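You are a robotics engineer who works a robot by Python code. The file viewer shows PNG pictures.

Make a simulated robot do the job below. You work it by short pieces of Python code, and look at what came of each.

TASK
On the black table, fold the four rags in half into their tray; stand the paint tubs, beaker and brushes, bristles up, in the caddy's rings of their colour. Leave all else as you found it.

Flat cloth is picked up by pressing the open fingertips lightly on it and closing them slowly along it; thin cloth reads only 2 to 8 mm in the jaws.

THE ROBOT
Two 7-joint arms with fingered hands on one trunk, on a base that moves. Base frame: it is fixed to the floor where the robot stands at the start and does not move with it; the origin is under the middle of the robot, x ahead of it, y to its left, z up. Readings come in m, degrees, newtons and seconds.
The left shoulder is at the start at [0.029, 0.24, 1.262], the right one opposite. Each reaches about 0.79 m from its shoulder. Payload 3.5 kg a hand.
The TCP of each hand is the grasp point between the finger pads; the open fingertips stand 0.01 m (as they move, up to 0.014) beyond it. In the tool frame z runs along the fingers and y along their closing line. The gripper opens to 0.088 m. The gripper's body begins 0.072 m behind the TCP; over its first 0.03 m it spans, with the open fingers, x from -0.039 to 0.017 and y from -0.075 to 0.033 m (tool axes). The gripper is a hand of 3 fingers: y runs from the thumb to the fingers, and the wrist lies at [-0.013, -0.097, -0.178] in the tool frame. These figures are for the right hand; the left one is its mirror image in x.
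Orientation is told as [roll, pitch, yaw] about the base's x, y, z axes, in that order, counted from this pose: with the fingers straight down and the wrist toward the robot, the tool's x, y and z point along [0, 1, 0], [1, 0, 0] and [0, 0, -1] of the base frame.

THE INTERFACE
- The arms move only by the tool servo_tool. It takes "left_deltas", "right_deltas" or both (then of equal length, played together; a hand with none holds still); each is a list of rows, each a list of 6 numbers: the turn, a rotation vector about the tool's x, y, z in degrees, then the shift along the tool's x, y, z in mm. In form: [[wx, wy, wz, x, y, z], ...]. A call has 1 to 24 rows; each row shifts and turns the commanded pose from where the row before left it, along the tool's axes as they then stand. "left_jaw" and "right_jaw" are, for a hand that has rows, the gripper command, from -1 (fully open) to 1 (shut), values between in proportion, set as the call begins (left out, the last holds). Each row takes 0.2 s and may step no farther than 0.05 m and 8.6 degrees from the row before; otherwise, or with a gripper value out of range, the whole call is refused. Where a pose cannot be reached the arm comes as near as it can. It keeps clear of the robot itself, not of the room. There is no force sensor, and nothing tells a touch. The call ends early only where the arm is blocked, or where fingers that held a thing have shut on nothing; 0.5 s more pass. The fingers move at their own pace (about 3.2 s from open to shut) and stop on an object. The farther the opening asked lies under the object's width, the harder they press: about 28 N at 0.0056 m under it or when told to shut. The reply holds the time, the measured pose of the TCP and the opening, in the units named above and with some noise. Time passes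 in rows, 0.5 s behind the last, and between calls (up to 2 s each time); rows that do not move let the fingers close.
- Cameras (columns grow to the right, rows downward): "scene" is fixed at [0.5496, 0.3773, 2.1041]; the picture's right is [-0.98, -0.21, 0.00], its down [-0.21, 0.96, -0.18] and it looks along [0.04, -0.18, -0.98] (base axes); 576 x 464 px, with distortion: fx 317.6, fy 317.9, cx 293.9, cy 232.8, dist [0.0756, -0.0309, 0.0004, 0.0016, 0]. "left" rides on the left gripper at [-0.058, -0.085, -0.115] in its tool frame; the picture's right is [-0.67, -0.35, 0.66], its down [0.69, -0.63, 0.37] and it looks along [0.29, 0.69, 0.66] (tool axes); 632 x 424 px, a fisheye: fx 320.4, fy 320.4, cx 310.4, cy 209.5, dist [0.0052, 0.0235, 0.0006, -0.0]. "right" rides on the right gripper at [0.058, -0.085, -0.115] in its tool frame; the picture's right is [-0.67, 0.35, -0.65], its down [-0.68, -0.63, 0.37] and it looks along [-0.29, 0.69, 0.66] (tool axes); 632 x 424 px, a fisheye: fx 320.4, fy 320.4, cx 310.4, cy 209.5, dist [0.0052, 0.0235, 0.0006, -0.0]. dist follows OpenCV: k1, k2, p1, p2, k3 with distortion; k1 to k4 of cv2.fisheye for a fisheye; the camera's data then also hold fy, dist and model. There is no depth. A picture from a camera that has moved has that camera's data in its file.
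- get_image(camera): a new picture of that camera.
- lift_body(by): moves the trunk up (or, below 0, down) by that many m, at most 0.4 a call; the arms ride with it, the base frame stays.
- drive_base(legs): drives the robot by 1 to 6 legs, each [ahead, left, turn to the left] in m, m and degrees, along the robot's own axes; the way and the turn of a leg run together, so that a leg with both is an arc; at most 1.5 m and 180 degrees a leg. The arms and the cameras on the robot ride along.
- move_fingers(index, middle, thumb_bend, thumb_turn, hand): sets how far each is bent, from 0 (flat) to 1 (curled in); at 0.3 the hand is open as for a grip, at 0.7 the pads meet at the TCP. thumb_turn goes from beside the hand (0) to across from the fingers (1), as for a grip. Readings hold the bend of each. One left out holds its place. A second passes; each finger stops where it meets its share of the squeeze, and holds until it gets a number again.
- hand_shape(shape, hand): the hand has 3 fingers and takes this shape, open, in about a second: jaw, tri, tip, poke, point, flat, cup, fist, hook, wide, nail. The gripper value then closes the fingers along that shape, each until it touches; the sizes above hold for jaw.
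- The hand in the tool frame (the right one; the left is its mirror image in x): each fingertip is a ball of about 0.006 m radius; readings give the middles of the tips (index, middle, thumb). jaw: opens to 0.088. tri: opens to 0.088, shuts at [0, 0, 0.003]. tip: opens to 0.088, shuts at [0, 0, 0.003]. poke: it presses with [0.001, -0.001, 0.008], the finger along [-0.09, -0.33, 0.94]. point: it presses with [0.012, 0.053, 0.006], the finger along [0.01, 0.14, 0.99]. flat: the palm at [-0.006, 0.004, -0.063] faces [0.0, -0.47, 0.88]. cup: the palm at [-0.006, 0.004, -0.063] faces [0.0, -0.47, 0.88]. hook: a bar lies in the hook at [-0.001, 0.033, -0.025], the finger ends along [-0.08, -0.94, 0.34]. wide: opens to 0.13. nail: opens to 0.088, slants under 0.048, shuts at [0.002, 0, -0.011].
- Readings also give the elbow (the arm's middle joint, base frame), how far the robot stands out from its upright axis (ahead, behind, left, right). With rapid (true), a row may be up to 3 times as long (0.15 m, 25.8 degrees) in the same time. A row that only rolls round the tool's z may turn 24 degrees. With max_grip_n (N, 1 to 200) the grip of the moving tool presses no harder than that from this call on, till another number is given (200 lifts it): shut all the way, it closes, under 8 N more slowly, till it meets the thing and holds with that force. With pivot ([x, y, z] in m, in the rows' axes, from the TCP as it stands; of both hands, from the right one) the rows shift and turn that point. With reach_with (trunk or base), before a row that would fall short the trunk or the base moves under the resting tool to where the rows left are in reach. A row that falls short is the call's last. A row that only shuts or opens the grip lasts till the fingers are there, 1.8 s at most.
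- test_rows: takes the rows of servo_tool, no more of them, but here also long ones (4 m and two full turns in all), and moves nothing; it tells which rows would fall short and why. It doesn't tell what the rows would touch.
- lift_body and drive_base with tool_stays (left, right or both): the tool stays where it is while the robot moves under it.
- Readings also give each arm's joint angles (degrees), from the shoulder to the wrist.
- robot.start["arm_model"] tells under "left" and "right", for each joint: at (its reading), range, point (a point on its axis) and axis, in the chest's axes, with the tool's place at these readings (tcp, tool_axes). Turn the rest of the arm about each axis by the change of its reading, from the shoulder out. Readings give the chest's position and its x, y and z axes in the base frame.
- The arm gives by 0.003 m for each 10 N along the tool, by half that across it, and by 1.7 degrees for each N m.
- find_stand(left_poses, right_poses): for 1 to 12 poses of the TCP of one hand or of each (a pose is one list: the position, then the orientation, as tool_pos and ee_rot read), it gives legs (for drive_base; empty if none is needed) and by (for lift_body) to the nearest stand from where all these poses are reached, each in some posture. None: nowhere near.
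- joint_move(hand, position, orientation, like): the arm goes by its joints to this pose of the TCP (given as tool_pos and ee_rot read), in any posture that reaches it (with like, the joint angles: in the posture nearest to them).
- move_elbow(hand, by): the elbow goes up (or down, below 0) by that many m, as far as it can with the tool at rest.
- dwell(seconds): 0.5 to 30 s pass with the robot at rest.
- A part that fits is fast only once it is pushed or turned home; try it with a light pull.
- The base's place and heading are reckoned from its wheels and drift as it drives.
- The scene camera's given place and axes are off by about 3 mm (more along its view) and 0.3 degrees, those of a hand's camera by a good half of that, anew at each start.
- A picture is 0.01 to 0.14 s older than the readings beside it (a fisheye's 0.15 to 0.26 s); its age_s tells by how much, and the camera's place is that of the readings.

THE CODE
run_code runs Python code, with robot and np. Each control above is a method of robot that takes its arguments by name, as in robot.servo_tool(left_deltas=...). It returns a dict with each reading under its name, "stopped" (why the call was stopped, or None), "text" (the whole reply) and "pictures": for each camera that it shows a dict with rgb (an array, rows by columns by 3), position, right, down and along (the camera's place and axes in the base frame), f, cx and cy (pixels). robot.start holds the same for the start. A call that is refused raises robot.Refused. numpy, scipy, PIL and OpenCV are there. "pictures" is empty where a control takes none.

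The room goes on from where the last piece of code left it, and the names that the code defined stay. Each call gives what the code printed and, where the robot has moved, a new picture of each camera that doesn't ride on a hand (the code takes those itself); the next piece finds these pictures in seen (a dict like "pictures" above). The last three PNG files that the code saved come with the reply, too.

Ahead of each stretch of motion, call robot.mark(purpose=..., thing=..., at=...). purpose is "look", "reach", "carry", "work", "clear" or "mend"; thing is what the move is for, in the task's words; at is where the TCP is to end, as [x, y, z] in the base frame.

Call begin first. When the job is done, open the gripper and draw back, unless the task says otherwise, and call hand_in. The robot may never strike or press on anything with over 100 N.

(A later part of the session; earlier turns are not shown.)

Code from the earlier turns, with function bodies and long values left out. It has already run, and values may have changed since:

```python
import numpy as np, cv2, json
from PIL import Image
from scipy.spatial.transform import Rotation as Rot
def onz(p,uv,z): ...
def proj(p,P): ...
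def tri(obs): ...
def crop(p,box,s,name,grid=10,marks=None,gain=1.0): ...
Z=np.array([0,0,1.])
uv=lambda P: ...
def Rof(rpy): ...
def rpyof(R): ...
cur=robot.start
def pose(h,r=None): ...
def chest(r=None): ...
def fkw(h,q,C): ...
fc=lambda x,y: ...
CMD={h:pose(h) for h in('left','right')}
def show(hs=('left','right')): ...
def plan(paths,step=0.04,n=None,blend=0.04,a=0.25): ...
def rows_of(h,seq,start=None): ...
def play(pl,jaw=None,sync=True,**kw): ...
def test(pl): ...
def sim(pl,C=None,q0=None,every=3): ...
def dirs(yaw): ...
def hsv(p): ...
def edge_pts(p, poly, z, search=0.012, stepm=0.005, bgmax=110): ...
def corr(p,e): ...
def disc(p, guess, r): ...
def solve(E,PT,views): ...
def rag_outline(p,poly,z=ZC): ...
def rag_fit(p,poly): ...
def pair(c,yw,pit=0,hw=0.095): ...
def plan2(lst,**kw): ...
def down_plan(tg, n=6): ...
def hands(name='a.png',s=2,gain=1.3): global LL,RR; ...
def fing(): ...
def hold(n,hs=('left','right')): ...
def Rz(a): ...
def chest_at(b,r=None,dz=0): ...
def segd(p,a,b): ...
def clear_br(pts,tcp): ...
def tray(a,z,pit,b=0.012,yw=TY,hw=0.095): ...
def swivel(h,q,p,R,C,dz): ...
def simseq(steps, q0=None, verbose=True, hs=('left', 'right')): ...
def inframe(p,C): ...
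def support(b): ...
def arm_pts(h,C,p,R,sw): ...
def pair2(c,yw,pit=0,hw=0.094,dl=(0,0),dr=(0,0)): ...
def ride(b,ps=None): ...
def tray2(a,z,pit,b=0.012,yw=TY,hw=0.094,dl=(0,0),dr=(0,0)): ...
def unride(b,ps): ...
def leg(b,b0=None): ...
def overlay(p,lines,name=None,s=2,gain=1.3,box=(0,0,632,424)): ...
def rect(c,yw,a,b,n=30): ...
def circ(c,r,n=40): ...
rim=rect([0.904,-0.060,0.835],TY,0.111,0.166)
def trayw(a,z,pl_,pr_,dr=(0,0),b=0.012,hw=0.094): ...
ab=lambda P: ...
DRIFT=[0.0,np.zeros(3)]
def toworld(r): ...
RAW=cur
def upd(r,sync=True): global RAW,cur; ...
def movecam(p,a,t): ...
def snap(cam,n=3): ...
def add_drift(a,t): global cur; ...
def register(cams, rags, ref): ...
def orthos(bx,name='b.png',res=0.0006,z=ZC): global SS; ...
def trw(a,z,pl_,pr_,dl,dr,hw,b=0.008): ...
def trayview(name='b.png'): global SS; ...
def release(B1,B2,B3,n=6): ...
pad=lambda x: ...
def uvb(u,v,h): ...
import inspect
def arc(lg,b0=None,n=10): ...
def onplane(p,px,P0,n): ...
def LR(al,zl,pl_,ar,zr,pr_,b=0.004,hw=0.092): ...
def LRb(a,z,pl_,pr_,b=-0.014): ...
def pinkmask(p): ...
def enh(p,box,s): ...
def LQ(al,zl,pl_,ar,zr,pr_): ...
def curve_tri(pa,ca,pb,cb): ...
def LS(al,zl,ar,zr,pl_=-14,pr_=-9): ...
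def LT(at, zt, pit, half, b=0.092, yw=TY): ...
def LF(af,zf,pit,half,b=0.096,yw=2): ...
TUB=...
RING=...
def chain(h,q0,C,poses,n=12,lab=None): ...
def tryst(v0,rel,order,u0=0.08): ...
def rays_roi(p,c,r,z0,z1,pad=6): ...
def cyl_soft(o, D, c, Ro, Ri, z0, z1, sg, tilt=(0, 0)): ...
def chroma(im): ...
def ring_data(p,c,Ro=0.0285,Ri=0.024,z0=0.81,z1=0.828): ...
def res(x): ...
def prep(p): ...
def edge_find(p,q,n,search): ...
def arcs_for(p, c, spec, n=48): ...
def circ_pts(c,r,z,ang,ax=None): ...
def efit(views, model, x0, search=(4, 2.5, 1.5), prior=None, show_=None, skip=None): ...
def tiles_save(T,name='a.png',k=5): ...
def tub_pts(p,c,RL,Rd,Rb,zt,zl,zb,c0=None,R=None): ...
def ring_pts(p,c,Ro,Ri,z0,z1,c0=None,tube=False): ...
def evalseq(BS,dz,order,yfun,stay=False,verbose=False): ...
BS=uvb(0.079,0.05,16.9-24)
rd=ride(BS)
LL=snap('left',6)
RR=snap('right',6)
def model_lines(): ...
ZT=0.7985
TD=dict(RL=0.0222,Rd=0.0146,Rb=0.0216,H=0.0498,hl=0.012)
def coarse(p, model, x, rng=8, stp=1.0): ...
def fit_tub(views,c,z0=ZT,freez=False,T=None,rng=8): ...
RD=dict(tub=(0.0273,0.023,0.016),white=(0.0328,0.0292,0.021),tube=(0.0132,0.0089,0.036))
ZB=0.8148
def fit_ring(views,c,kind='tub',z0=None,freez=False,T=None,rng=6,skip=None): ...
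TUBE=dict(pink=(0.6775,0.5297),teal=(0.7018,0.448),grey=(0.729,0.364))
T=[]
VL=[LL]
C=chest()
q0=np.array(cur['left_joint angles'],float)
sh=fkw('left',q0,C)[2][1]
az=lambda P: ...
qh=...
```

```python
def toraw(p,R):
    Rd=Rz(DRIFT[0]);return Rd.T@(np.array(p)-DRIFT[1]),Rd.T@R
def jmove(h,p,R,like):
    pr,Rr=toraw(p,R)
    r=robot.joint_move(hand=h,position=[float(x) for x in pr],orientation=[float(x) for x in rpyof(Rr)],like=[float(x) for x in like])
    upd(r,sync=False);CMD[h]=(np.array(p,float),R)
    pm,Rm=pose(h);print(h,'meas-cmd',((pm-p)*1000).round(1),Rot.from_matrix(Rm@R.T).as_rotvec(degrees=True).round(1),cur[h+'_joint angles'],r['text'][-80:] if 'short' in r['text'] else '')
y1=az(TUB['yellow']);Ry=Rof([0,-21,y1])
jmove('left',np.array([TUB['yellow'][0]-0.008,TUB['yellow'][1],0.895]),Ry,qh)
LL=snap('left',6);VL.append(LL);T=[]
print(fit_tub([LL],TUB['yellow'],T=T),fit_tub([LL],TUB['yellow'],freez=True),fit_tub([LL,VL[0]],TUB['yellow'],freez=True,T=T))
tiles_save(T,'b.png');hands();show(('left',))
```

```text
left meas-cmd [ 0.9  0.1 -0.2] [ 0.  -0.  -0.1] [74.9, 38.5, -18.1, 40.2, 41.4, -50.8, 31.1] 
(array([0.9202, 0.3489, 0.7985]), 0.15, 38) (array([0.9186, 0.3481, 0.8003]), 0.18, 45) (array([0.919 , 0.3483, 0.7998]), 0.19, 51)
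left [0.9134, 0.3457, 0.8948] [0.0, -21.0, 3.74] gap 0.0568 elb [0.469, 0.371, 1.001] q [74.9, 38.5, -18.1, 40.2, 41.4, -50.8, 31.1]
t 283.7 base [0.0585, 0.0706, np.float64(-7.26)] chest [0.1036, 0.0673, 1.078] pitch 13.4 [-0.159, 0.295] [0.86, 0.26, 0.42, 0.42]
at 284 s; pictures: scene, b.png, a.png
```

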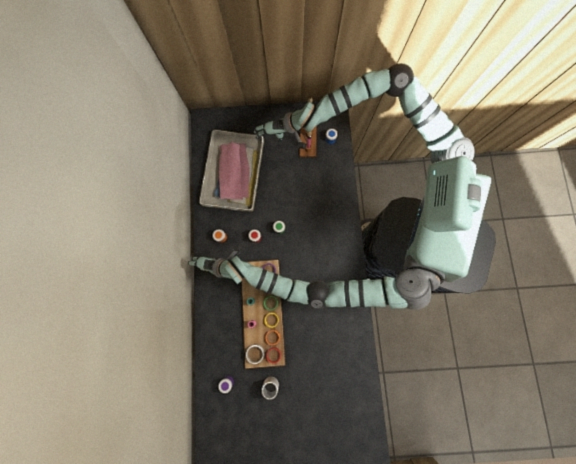

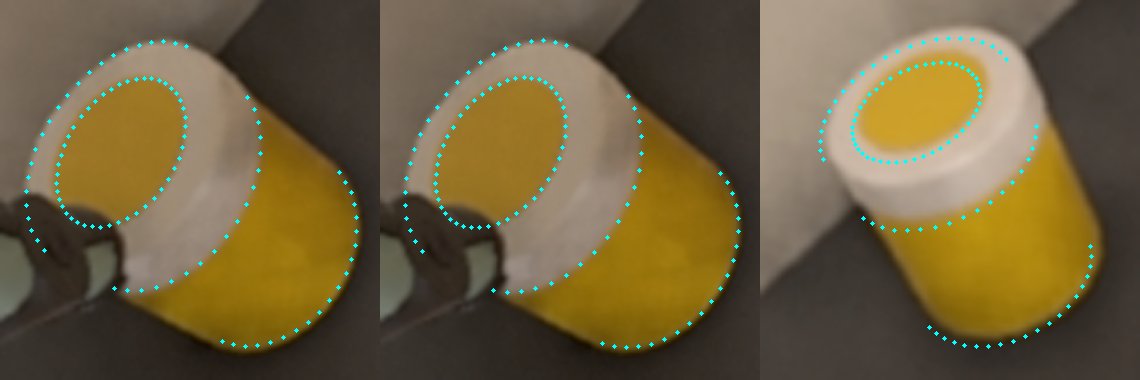

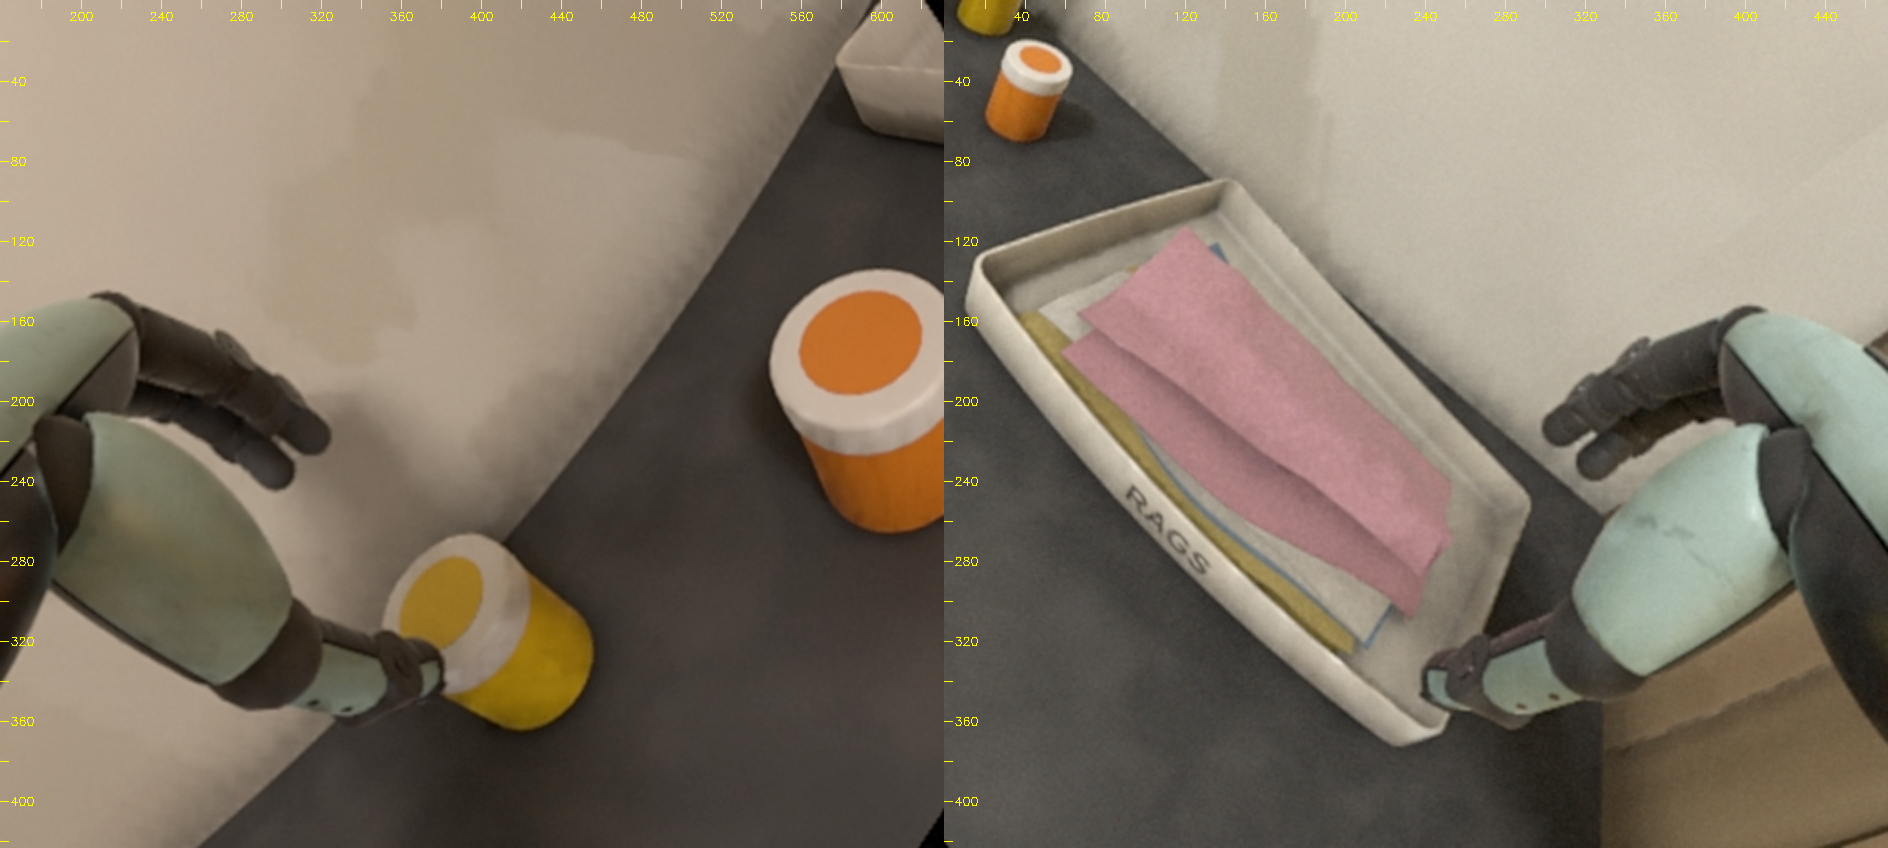

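```python
print([uv(np.array(onz(LL,px,0.7995)).reshape(-1,3)[0]).round(3) for px in [(330,360),(415,268),(470,195),(540,85)]])
ZT=0.7995
def grasp_pose(h,c,pit,yw,ztop=ZT+0.0498,below=0.0065,half=0.028):
    R=Rof([0,pit,yw]);m=np.r_[c[:2],ztop-below-half*np.tan(np.radians(abs(pit)))]
    return m-R@np.array([0.001 if h=='left' else -0.001,0,0.003]),R
GP=grasp_pose('left',(0.919,0.3483),-21,y1);print(GP[0])
pl=plan({'left':[(GP[0]+0.03*Z,GP[1]),GP]},step=0.02,blend=0.02);o=sim(pl,every=10)
play(pl,jaw=-0.5)
play(hold(1,('left',)),jaw=1,max_grip_n=9);fing();hands()
```

```text
[array([1.031, 0.141]), array([1.03, 0.04]), array([ 1.033, -0.032]), array([ 1.036, -0.159])]
[0.918  0.3472 0.8349]
left 0 tcp [0.915 0.346 0.883] elb [0.474 0.368 0.997] v 0.215 q [ 75.  38. -19.  38.  41. -48.  30.] err 0.0000
left 3 tcp [0.918 0.347 0.835] elb [0.477 0.35  0.994] v 0.196 q [ 76.  34. -21.  26.  39. -37.  24.] err 0.0001
left meas-cmd mm [ 2.106  -0.2306  0.0475] deg [ 0.  -0.  -0.1]
left meas-cmd mm [ 2.406  -0.5306 -0.2525] deg [ 0.  -0.  -0.1]
L [[-0.0058, 0.0244, 0.0028], [0.0092, 0.0251, 0.0033], [0.0002, -0.0279, 0.003]] [0.53, 0.53, 0.51, 1.0] 0.0389 
R [[0.005, 0.0384, 0.0046], [-0.0093, 0.039, 0.0043], [-0.0003, -0.0403, 0.0023]] [0.4, 0.4, 0.41, 0.99] 0.0656
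at 287 s; pictures: scene, a.png
```

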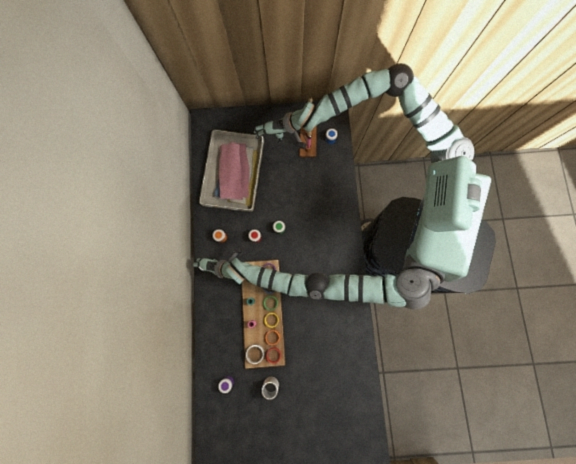

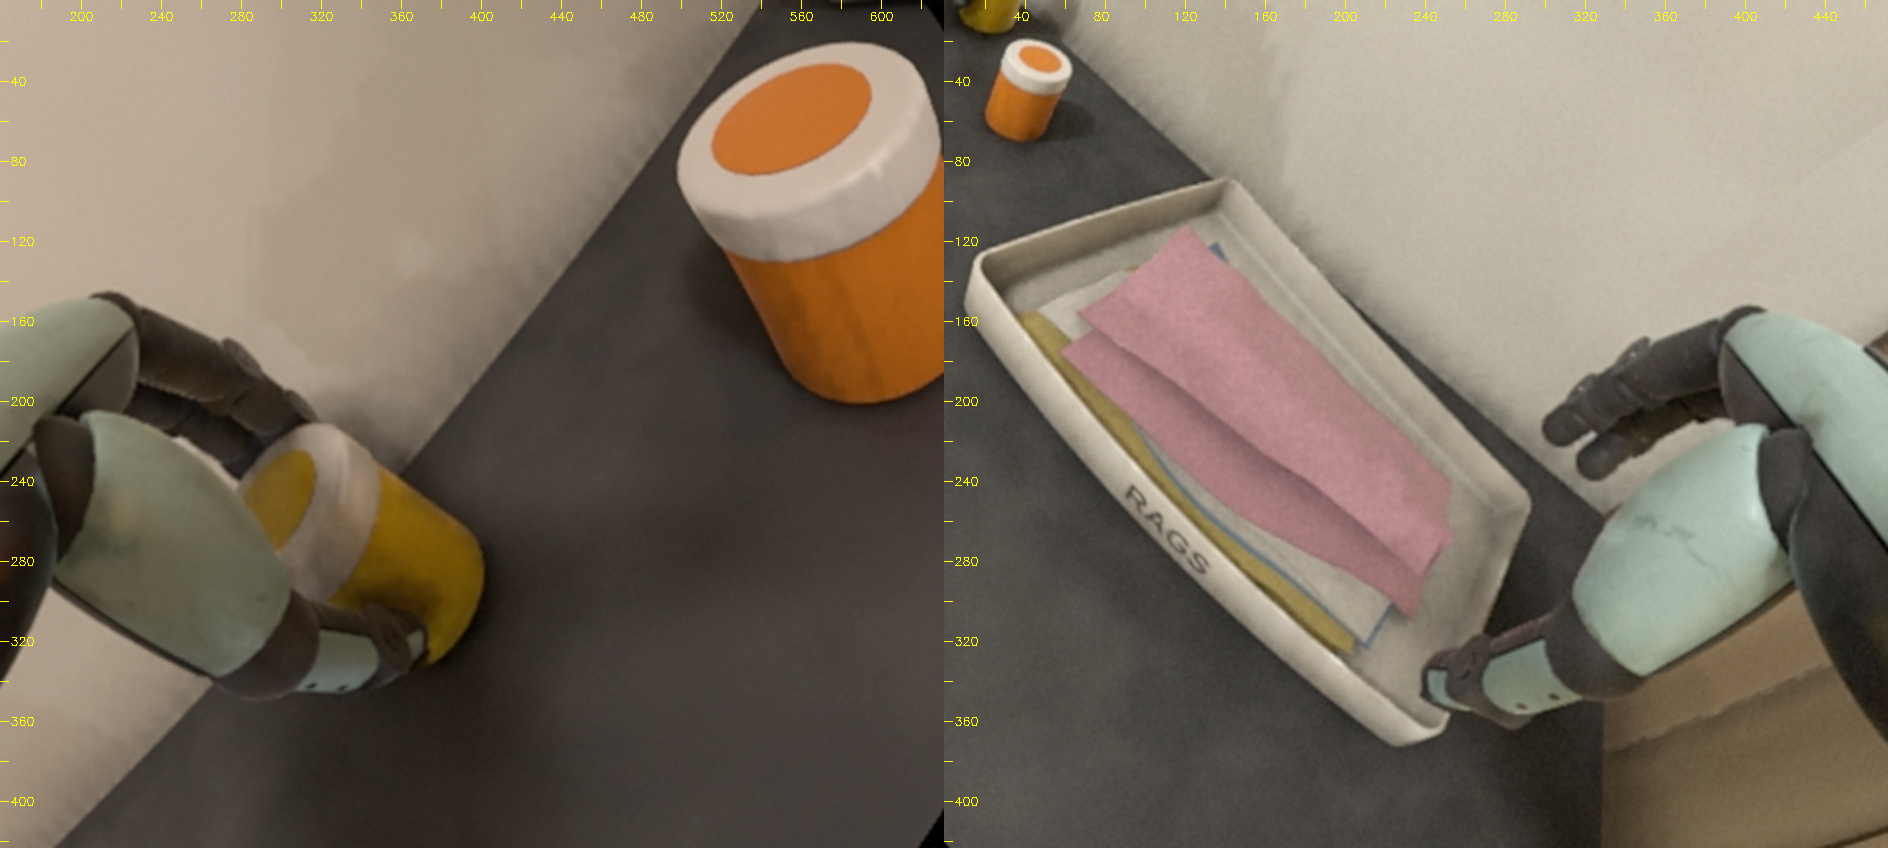

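```python
THUMB=np.array([(150,150),(232,200),(262,221),(302,270),(310,293),(345,297),(368,300),(379,320),(375,337),(330,350),(280,356),(150,330)],np.float32)
def skip_hand(p,q):
    if p['cam']=='scene': return np.zeros(len(q),bool)
    Pl=THUMB if p['cam']=='left' else np.c_[621-THUMB[:,0],THUMB[:,1]].astype(np.float32)
    return np.array([cv2.pointPolygonTest(Pl,(float(a),float(b)),True)>-2 for a,b in q])
def cyl5(x,p,arcs,sides,c0):
    # x: bottom centre (mm), tilt as mm per 100 mm ; arcs: (r,h,side,half) ; sides: (r,h0,h1)
    ax=np.array([x[3]/100,x[4]/100,1.]);ax/=np.linalg.norm(ax);e1=np.cross([0,1,0],ax);e1/=np.linalg.norm(e1);e2=np.cross(ax,e1);c=x[:3]/1000
    o=np.array(p['position']);a0=np.arctan2(o[1]-c0[1],o[0]-c0[0]);Ps=[];Ts=[]
    for r,h,side,half in arcs:
        a=a0+(np.pi if side=='far' else 0)+np.radians(np.linspace(-half,half,max(6,int(half/3))))
        Ps.append(c+h*ax+r*(np.cos(a)[:,None]*e1+np.sin(a)[:,None]*e2));Ts.append(-np.sin(a)[:,None]*e1+np.cos(a)[:,None]*e2)
    d=o-c;d=d-(d@ax)*ax;D=np.linalg.norm(d);d/=D;l=np.cross(ax,d)
    for r,h0,h1 in sides:
        s=r/D
        for sg in(1,-1):
            hs=np.linspace(h0,h1,12);Ps.append(c+hs[:,None]*ax+r*(s*d+sg*np.sqrt(1-s*s)*l));Ts.append(np.tile(ax,(12,1)))
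    return np.vstack(Ps),np.vstack(Ts)
def tubm(c0):
    return lambda x,p:cyl5(x,p,[(TD['RL'],TD['H'],'far',85),(TD['Rd'],TD['H'],'near',175),(TD['RL'],TD['H']-TD['hl'],'near',80),(TD['Rb'],0,'near',80)],[(TD['Rb'],0.003,TD['H']-TD['hl']-0.003)],c0)
def score(p,P,T,skip=None):
    im=prep(p);q=proj(p,P);t=proj(p,P+T*1e-4)-q;t/=np.linalg.norm(t,axis=1)[:,None];n=np.c_[-t[:,1],t[:,0]]
    S=np.stack([q+1.5*n,q-1.5*n]).astype(np.float32);V=cv2.remap(im,S[...,0],S[...,1],cv2.INTER_LINEAR,borderMode=cv2.BORDER_REPLICATE)
    s=np.sqrt(np.linalg.norm(V[0]-V[1],axis=1))
    return s.mean() if skip is None else s[~skip].mean()
def fit5(views,m,x0,T=None,sig=(2,2,2,10,10),N=2500,prior=None,skip=skip_hand):
    rs=np.random.RandomState(0);x=np.array(x0,float);p=views[0];sk=skip(p,proj(p,m(x,p)[0]));best=score(p,*m(x,p),sk)
    for i in range(N):
        y=x+rs.randn(5)*np.array(sig)*(1.0 if i<N/3 else 0.35 if i<2*N/3 else 0.12);s=score(p,*m(y,p),sk)
        if s>best: best,x=s,y
    return efit(views,m,x,search=(3,2,1.5,1.5),show_=T,skip=skip,prior=prior)
LL=snap('left',8);VL.append(LL);T=[]
x,e,n=fit5([LL],tubm((0.919,0.3483)),[919,348.3,799.5,0,0],T);print(x.round(1),e,n)
print(fit_tub([LL],TUB['orange'],freez=True,T=T),fit_tub([VL[1]],TUB['orange'],freez=True,T=T))
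tiles_save([cv2.resize(t,(600,600)) for t in T],'b.png')
```

```text
[932.3 353.4 799.2  38.9  10.9] 0.10019798568883989 24
(array([0.896 , 0.2223, 0.7991]), 0.14, 23) (array([0.8935, 0.2247, 0.8001]), 0.12, 40)
at 287 s; pictures: b.png
```

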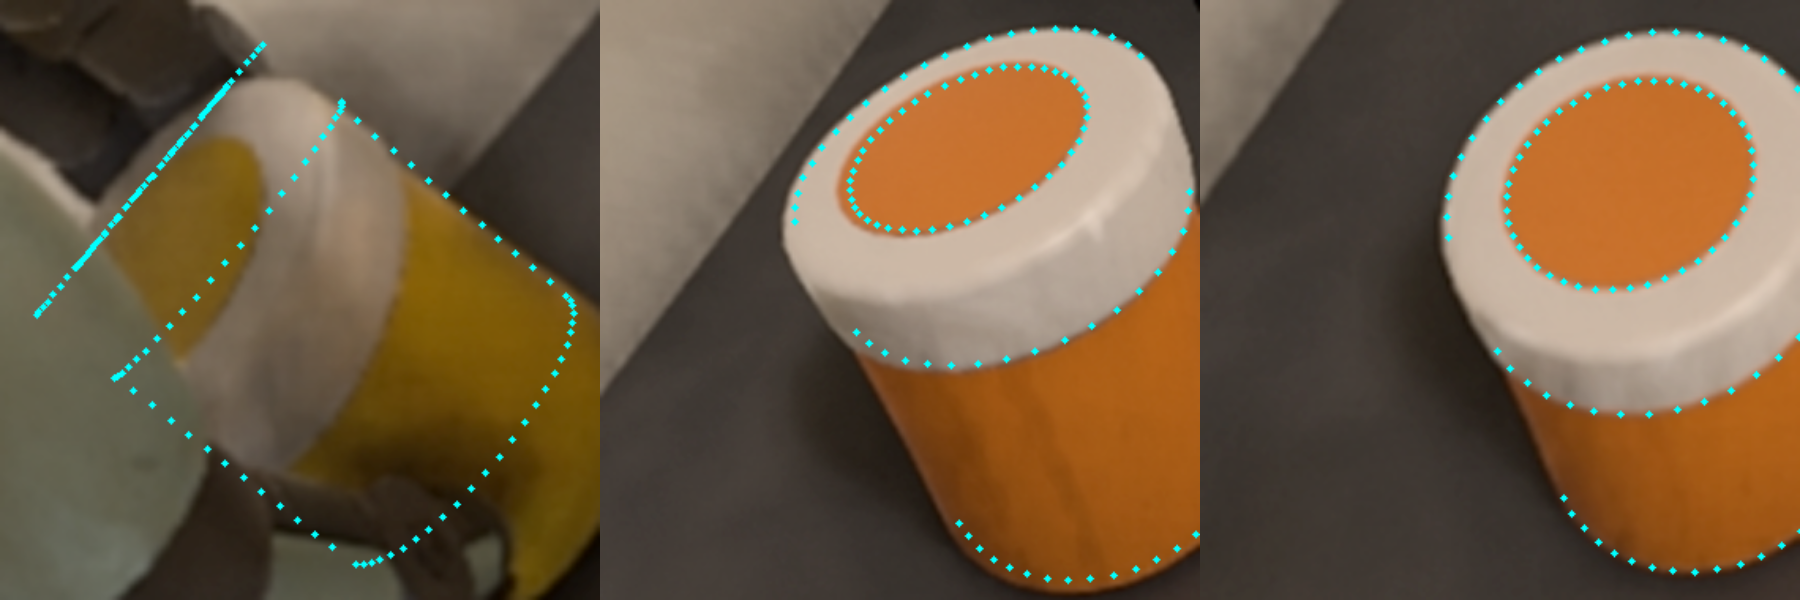

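```python
def fit5(views,m,x0,T=None,rng=(6,6,4,35,35),N=4000,prior=None,skip=skip_hand,piv=0.035):
    rs=np.random.RandomState(0);x0=np.array(x0,float);rng=np.array(rng,float);p=views[0];sk=skip(p,proj(p,m(x0,p)[0]))
    def mk(d):
        y=x0+d;y[:2]-=d[3:5]/100*piv*1000;return y
    cand=[rs.uniform(-1,1,5)*rng for i in range(N//2)]+[np.zeros(5)];sc=[score(p,*m(mk(d),p),sk) for d in cand];res_=[]
    for j in np.argsort(sc)[::-1][:5]:
        d,b=cand[j],sc[j]
        for i in range(N//10):
            e=np.clip(d+rs.randn(5)*rng*(0.15 if i<N/20 else 0.04),-rng,rng);s=score(p,*m(mk(e),p),sk)
            if s>b: d,b=e,s
        res_.append((b,d))
    d=max(res_,key=lambda r:r[0])[1]
    return efit(views,m,mk(d),search=(3,2,1.5,1.5),show_=T,skip=skip,prior=prior)
m=tubm((0.919,0.3483));T=[]
x,e,n=fit5([LL],m,[919,348.3,799.5,0,0],T);print(x.round(1),e,n)
a=crop(LL,(260,190,420,350),5,None,grid=10,gain=1.5,marks=proj(LL,m(np.array([919,348.3,799.5,0,0]),LL)[0]))
b=crop(LL,(260,190,420,350),5,None,grid=10,gain=1.5,marks=proj(LL,m(x,LL)[0]))
Image.fromarray(np.hstack([a,b])).save('b.png')
```

```text
[922.4 348.6 801.8  -7.2   0.8] 0.09739559896885422 38
at 287 s; pictures: b.png
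```

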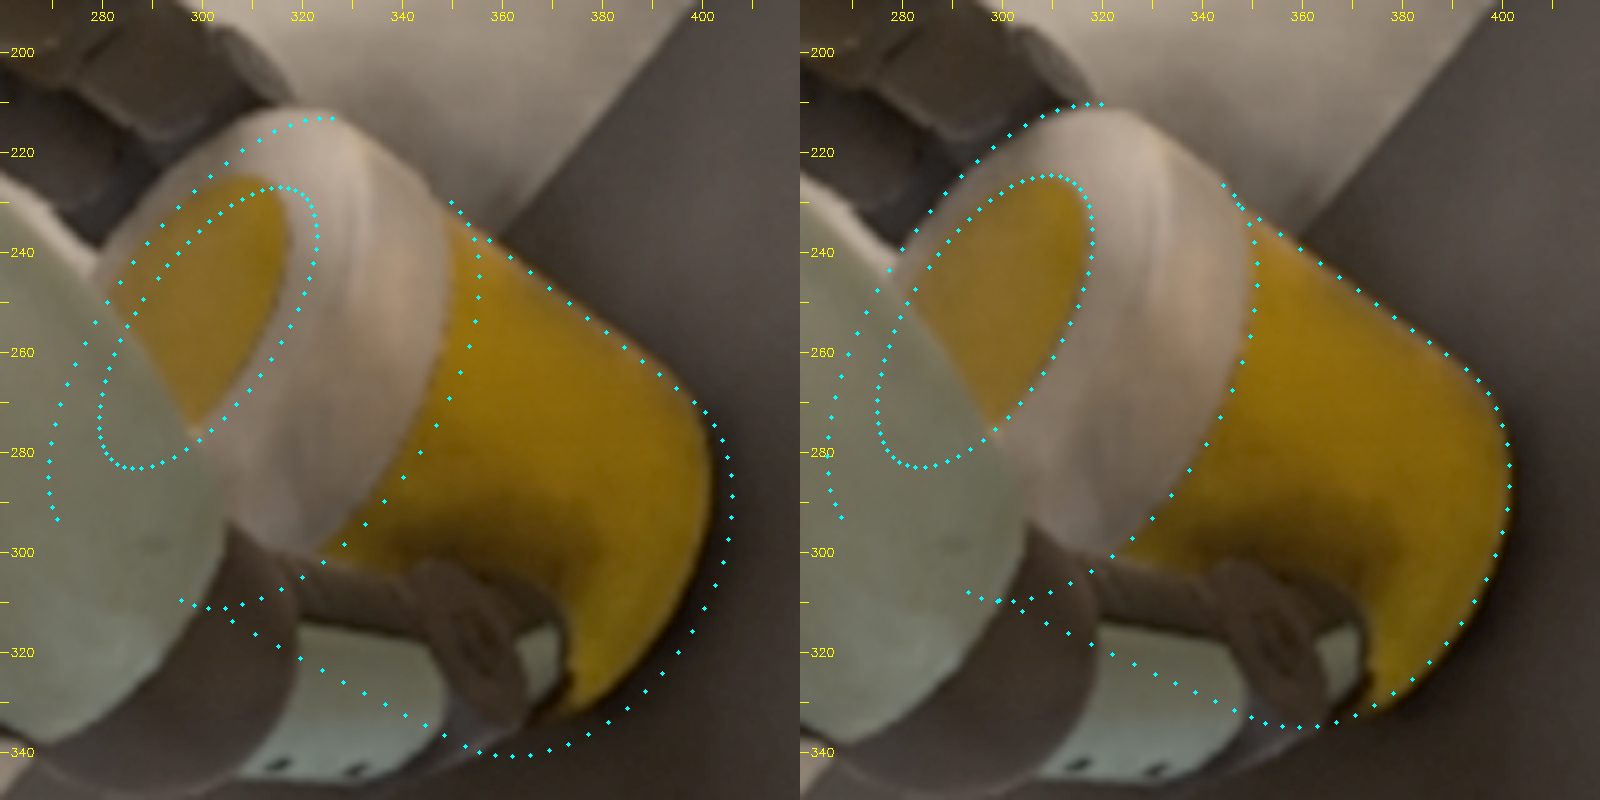

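```python
def prep(p):
    if 'lin2' not in p:
        im=255*(p['rgb'].astype(np.float32)/255)**0.75;p['lin2']=cv2.GaussianBlur(im,(0,0),0.6)
    return p['lin2']
def edge_find(p,q,n,search):
    im=prep(p);s=np.arange(-search-1,search+1.01,0.25);P=(q[:,None,:]+s[None,:,None]*n[:,None,:]).astype(np.float32)
    V=cv2.remap(im,P[...,0],P[...,1],cv2.INTER_CUBIC,borderMode=cv2.BORDER_REPLICATE)
    g=np.linalg.norm(V[:,8:]-V[:,:-8],axis=2)/2;ss=s[4:-4];w=g*np.exp(-(ss/(search*2.5))**2)[None]
    i=np.clip(w.argmax(1),1,len(ss)-2);r=np.arange(len(q));a,b,c=g[r,i-1],g[r,i],g[r,i+1]
    off=ss[i]+0.25*np.clip(0.5*(a-c)/np.minimum(a-2*b+c,-1e-6),-1,1)
    ok=(b>=a*0.97)&(b>=c*0.97)&(b>2.5)&(q[:,0]>3)&(q[:,0]<im.shape[1]-4)&(q[:,1]>3)&(q[:,1]<im.shape[0]-4)
    return off,b*1.5,ok
def axis_of(x): a=np.array([x[3]/100,x[4]/100,1.]);return a/np.linalg.norm(a)
def inhand(h,x,pr=None):
    p,R=pr or pose(h);return R.T@(x[:3]/1000-p),R.T@axis_of(x)
def x_of(h,ih,pr=None):
    p,R=pr or pose(h);a=R@ih[1];return np.r_[(p+R@ih[0])*1000,a[:2]/a[2]*100]
def upright(R,a_t):
    a=R@a_t;v=np.cross(a,Z);s=np.linalg.norm(v)
    return R if s<1e-9 else Rot.from_rotvec(v/s*np.arctan2(s,a@Z)).as_matrix()@R
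def place_pose(ih,tgt,R0):
    R=upright(R0,ih[1]);return np.array(tgt,float)-R@ih[0],R
x,e,n=efit([LL],m,x,search=(2,1.5,1.5),skip=skip_hand);print(x.round(1),e,n)
IH=inhand('left',x);print(IH)
ZB=0.816;c=RING['yellow']
PH=place_pose(IH,(*c,ZB+0.016+0.011),Rof([0,-21,az(c)]));print(PH[0],rpyof(PH[1]))
robot.mark(purpose='carry',thing='yellow paint tub',at=[float(v) for v in PH[0]-0.027*Z])
w1=(GP[0]+np.array([-0.012,0.002,0.072]),GP[1]);w2=(PH[0]+np.array([0.01,-0.005,0.035]),PH[1])
pl=plan({'left':[w1,w2,PH]},step=0.035,blend=0.035);o=sim(pl,every=4)
print(min(p[2] for p,_ in pl['left'] if 0.66<p[0]<0.78))
play(pl);fing();hands()
```

```text
[921.9 348.3 802.   -6.2   1.8] 0.4465215281257746 88
(array([ 0.0015, -0.0102,  0.031 ]), array([ 0.022 ,  0.3008, -0.9534]))
[0.6148 0.4991 0.8756] [  1.3193 -17.5055  25.3383]
left 0 tcp [0.916 0.347 0.845] elb [0.475 0.357 0.99 ] v 0.204 q [ 75.  35. -20.  31.  39. -40.  27.] err 0.0000
left 4 tcp [0.859 0.374 0.907] elb [0.437 0.427 0.959] v 0.282 q [ 61.  45. -13.  67.  42. -68.  46.] err 0.0000
left 8 tcp [0.735 0.437 0.909] elb [0.35  0.504 0.923] v 0.38 q [ 38.  54.  -0. 101.  49. -91.  67.] err 0.0000
left 12 tcp [0.624 0.495 0.902] elb [0.256 0.548 0.912] v 0.45 q [  15.   57.   16.  120.   55. -102.   78.] err 0.0000
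left 14 tcp [0.615 0.499 0.876] elb [0.236 0.546 0.901] v 0.454 q [ 11.  55.  16. 121.  50. -97.  76.] err 0.0002
0.9087193783407388
STOPPED stopped in row 6 (left hand): the held thing left the tool; the commanded pose is now the measured one
t: 288.6
left_tool_pos: [0.8518, 0.3636, 0.9084]
left_ee_rot: [0.1, -20.4, 6.8]
left_finger_gap: 0.0199
left_shape: jaw
left_bend: [0.62, 0.6, 0.61, 1.0]
left_fingertips: [[-0.0045, 0.0145, 0.003], [0.0091, 0.0175, 0.0024], [0.0, -0.016, 0.0033]]
left_joint angles: [61.1, 46.1, -13.5, 68.3, 43.1, -68.8, 47.4]
left_elbow: [0.428, 0.425, 0.961]
right_tool_pos: [0.7543, -0.1573, 1.0013]
right_ee_rot: [-0.2, -17.0, 7.2]
right_finger_gap: 0.0656
right_shape: jaw
right_bend: [0.4, 0.4, 0.41, 0.99]
right_fingertips: [[0.005, 0.0384, 0.0046], [-0.0093, 0.039, 0.0043], [-0.0003, -0.0403, 0.0023]]
right
L [[-0.0045, 0.0145, 0.003], [0.0091, 0.0175, 0.0024], [0.0, -0.016, 0.0033]] [0.62, 0.6, 0.61, 1.0] 0.0199 
R [[0.005, 0.0384, 0.0046], [-0.0093, 0.039, 0.0043], [-0.0003, -0.0403, 0.0023]] [0.4, 0.4, 0.41, 0.99] 0.0656
at 289 s; pictures: scene, a.png
```

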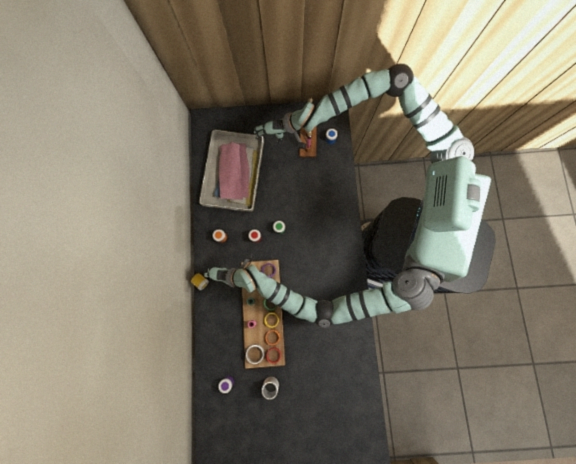

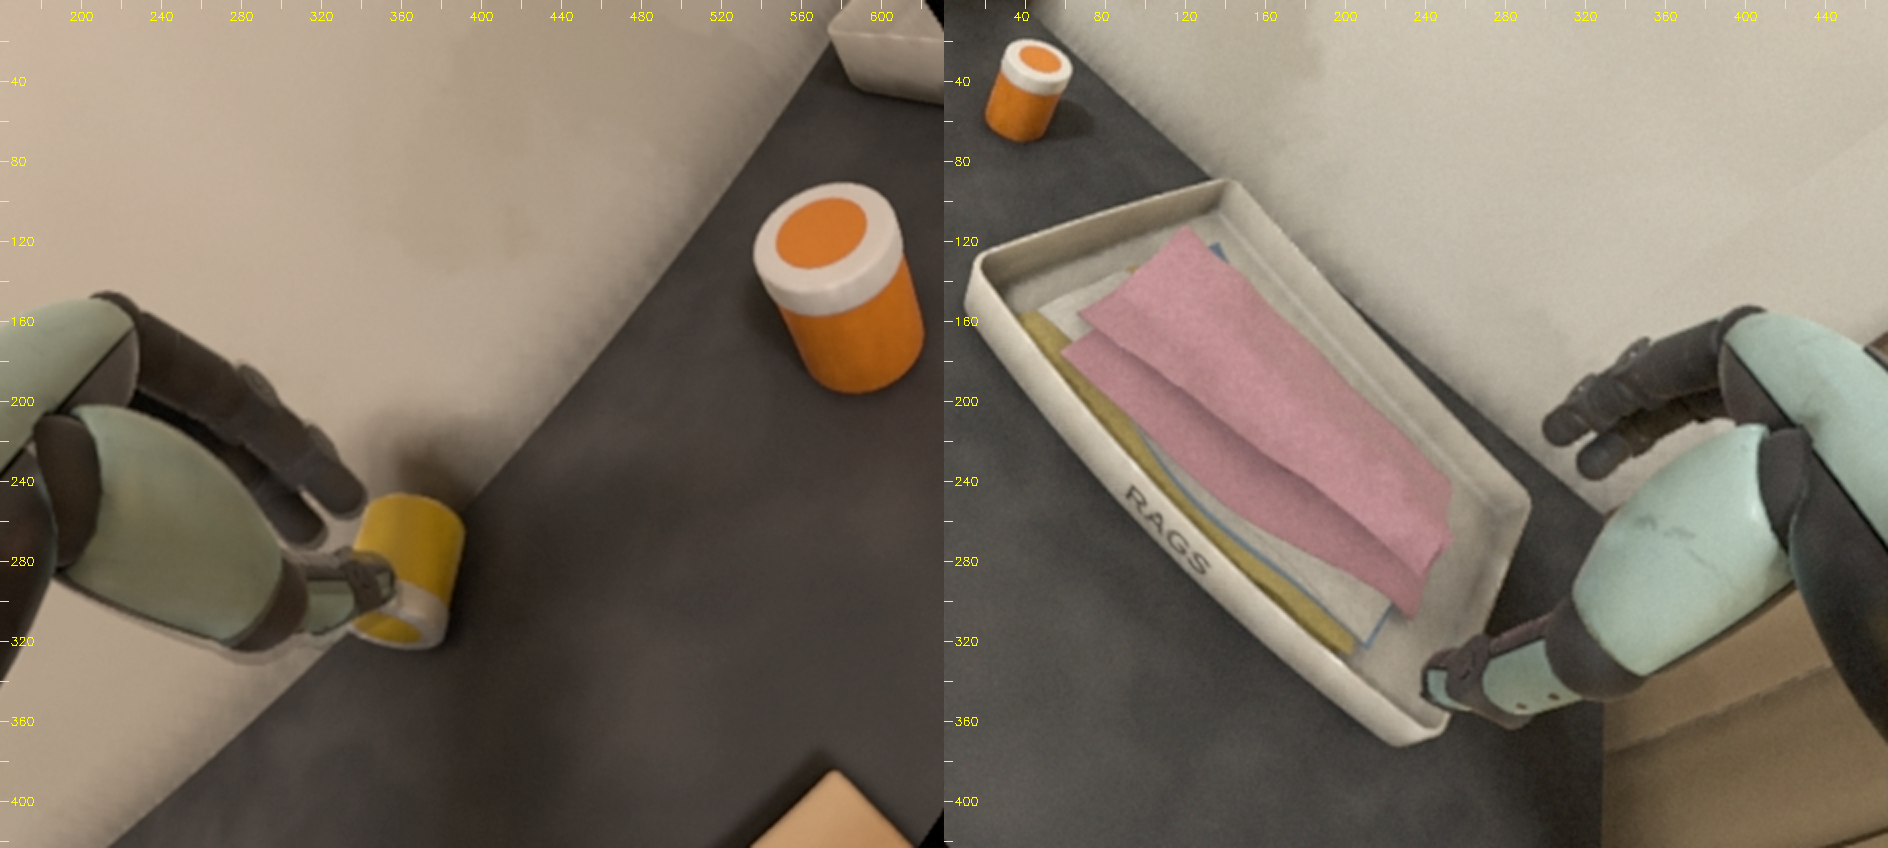

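```python
print(RAW['text'][-300:]);show(('left',))
L1=snap('left',2);SS=snap('scene',10);LL=snap('left',8)
print(np.abs(L1['rgb'][230:330,330:400].astype(float)-LL['rgb'][230:330,330:400]).mean())
Image.fromarray(np.hstack([crop(LL,(310,215,430,335),6,None,grid=10,gain=1.5),crop(SS,(180,255,228,303),15,None,grid=10,gain=1.4)])).save('a.png')
```

```text
g: [0.0509, 0.0696, -8.0]
stands out: [0.79, 0.26, 0.48, 0.42]
chest position: [0.0958, 0.0665, 1.077]
chest axes: [[0.9638, -0.1309, -0.2323], [0.1342, 0.9909, -0.0013], [0.2304, -0.0299, 0.9726]]
stopped in row 6 (left hand): the held thing left the tool; the commanded pose is now the measured one
left [0.8555, 0.375, 0.9084] [0.1, -20.4, 7.54] gap 0.0199 elb [0.431, 0.431, 0.961] q [61.1, 46.1, -13.5, 68.3, 43.1, -68.8, 47.4]
t 288.6 base [0.0585, 0.0706, np.float64(-7.26)] chest [0.1035, 0.0681, 1.077] pitch 13.4 [-0.159, 0.296] [0.79, 0.26, 0.48, 0.42]
2.9052380952380954
at 289 s; pictures: a.png
```

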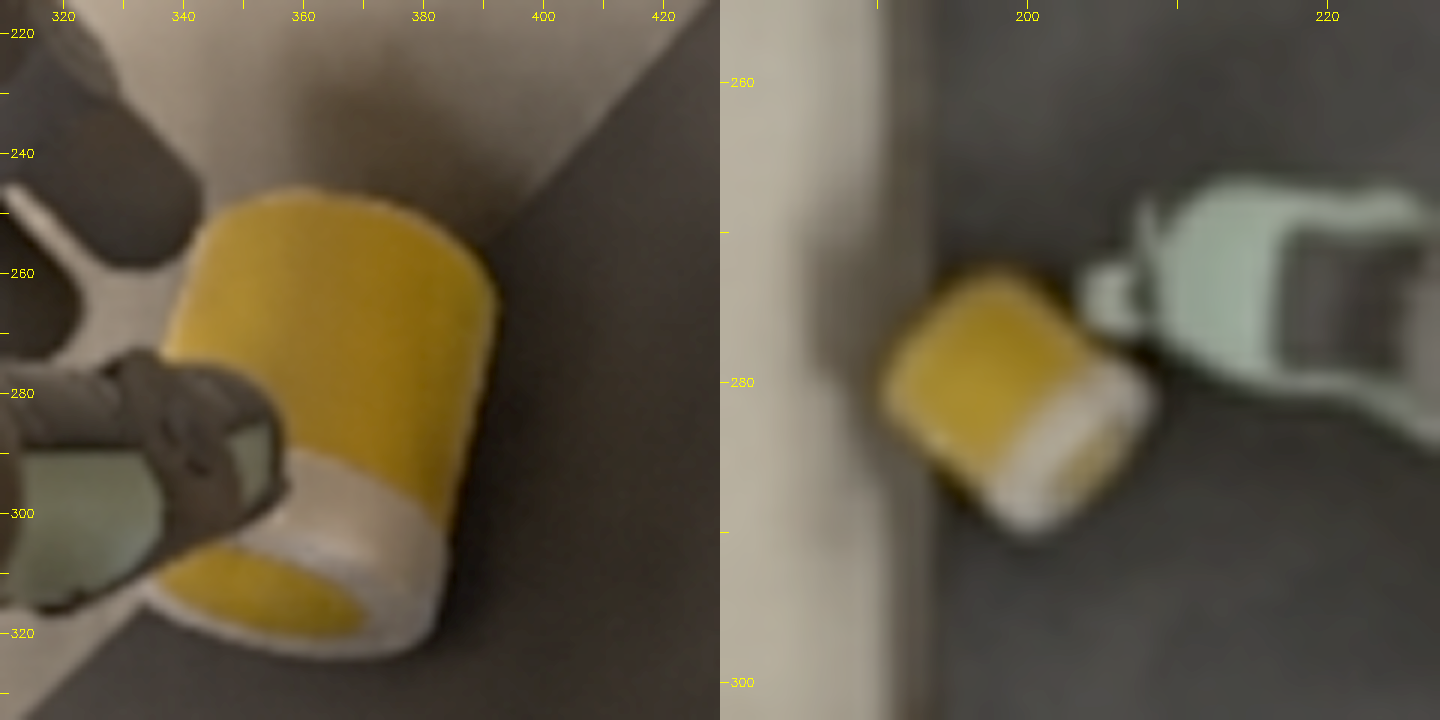

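```python
upd(robot.dwell(seconds=0.5),sync=False);fing()
SS=snap('scene',10);LL=snap('left',8)
def cylg(c,ax,p,arcs,sides,ref):
    # general cylinder: c bottom centre, ax unit axis; arcs measured from the direction to the camera
    o=np.array(p['position']);d=o-c;d=d-(d@ax)*ax;D=np.linalg.norm(d);d/=D;l=np.cross(ax,d);Ps=[];Ts=[]
    for r,h,side,half in arcs:
        a=(np.pi if side=='far' else 0)+np.radians(np.linspace(-half,half,max(6,int(half/3))))
        Ps.append(c+h*ax+r*(np.cos(a)[:,None]*d+np.sin(a)[:,None]*l));Ts.append(-np.sin(a)[:,None]*d+np.cos(a)[:,None]*l)
    for r,h0,h1 in sides:
        s=r/D
        for sg in(1,-1):
            hs=np.linspace(h0,h1,12);Ps.append(c+hs[:,None]*ax+r*(s*d+sg*np.sqrt(1-s*s)*l));Ts.append(np.tile(ax,(12,1)))
    return np.vstack(Ps),np.vstack(Ts)
ARC=[(TD['RL'],TD['H'],'far',85),(TD['Rd'],TD['H'],'near',175),(TD['RL'],TD['H']-TD['hl'],'near',80),(TD['Rb'],0,'near',80)];SID=[(TD['Rb'],0.003,TD['H']-TD['hl']-0.003)]
def lym(x,p):
    ax=np.array([np.cos(np.radians(x[3])),np.sin(np.radians(x[3])),0.012]);return cylg(x[:3]/1000-ax*0.025,ax,p,ARC,SID,None)
g=np.array(onz(SS,(199.5,281.3),0.8215)).reshape(-1,3)[0];print(g)
X,e=tri([(SS,(199.5,281.3)),(LL,(364,284))]);print(X,e)
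best=(-1,None);sk=None
for dx in np.arange(-6,7,1.5):
  for dy in np.arange(-6,7,1.5):
    for th in np.arange(140,170,3):
        y=np.array([X[0]*1000+dx,X[1]*1000+dy,822,th]);s=score(LL,*lym(y,LL))
        if s>best[0]: best=(s,y)
TH0=THUMB.copy();THUMB=np.array([(150,150),(232,195),(262,215),(300,262),(320,271),(350,271),(360,285),(358,302),(320,320),(280,330),(150,330)],np.float32)
T=[];x,e,n=efit([LL],lym,best[1],search=(3,2,1.5),show_=T,skip=skip_hand);print(x.round(1),e,n,uv(x[:3]/1000));THUMB=TH0
xs,e,n=efit([SS],lym,np.r_[g*1000,x[3]],search=(1.5,1,1),prior=np.array([0,0,5,0]),show_=T);print(xs.round(1),e,n)
print([uv(np.array(onz(LL,px,0.7995)).reshape(-1,3)[0]).round(3) for px in [(230,408),(300,345),(420,228),(500,128)]])
tiles_save([cv2.resize(t,(600,600)) for t in T],'b.png')
```

```text
L [[-0.0045, 0.0038, 0.0031], [0.0093, 0.0039, 0.0028], [0.0007, -0.003, 0.0019]] [0.7, 0.71, 0.7, 1.0] 0.0 
R [[0.005, 0.0384, 0.0046], [-0.0093, 0.039, 0.0043], [-0.0003, -0.0403, 0.0023]] [0.4, 0.4, 0.41, 0.99] 0.0656
[0.9188 0.4169 0.8215]
[0.9205 0.4142 0.8233] [0.003348689819987275, 0.0033486898199871174]
[924.9 416.2 822.6 152.6] 0.252869395046383 109 [1.0059 0.1293]
[919.5 417.2 821.5 153.4] 0.29263938890508867 143
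[array([1.038, 0.356]), array([1.036, 0.225]), array([1.027, 0.061]), array([ 1.027, -0.061])]
at 290 s; pictures: scene, b.png
```

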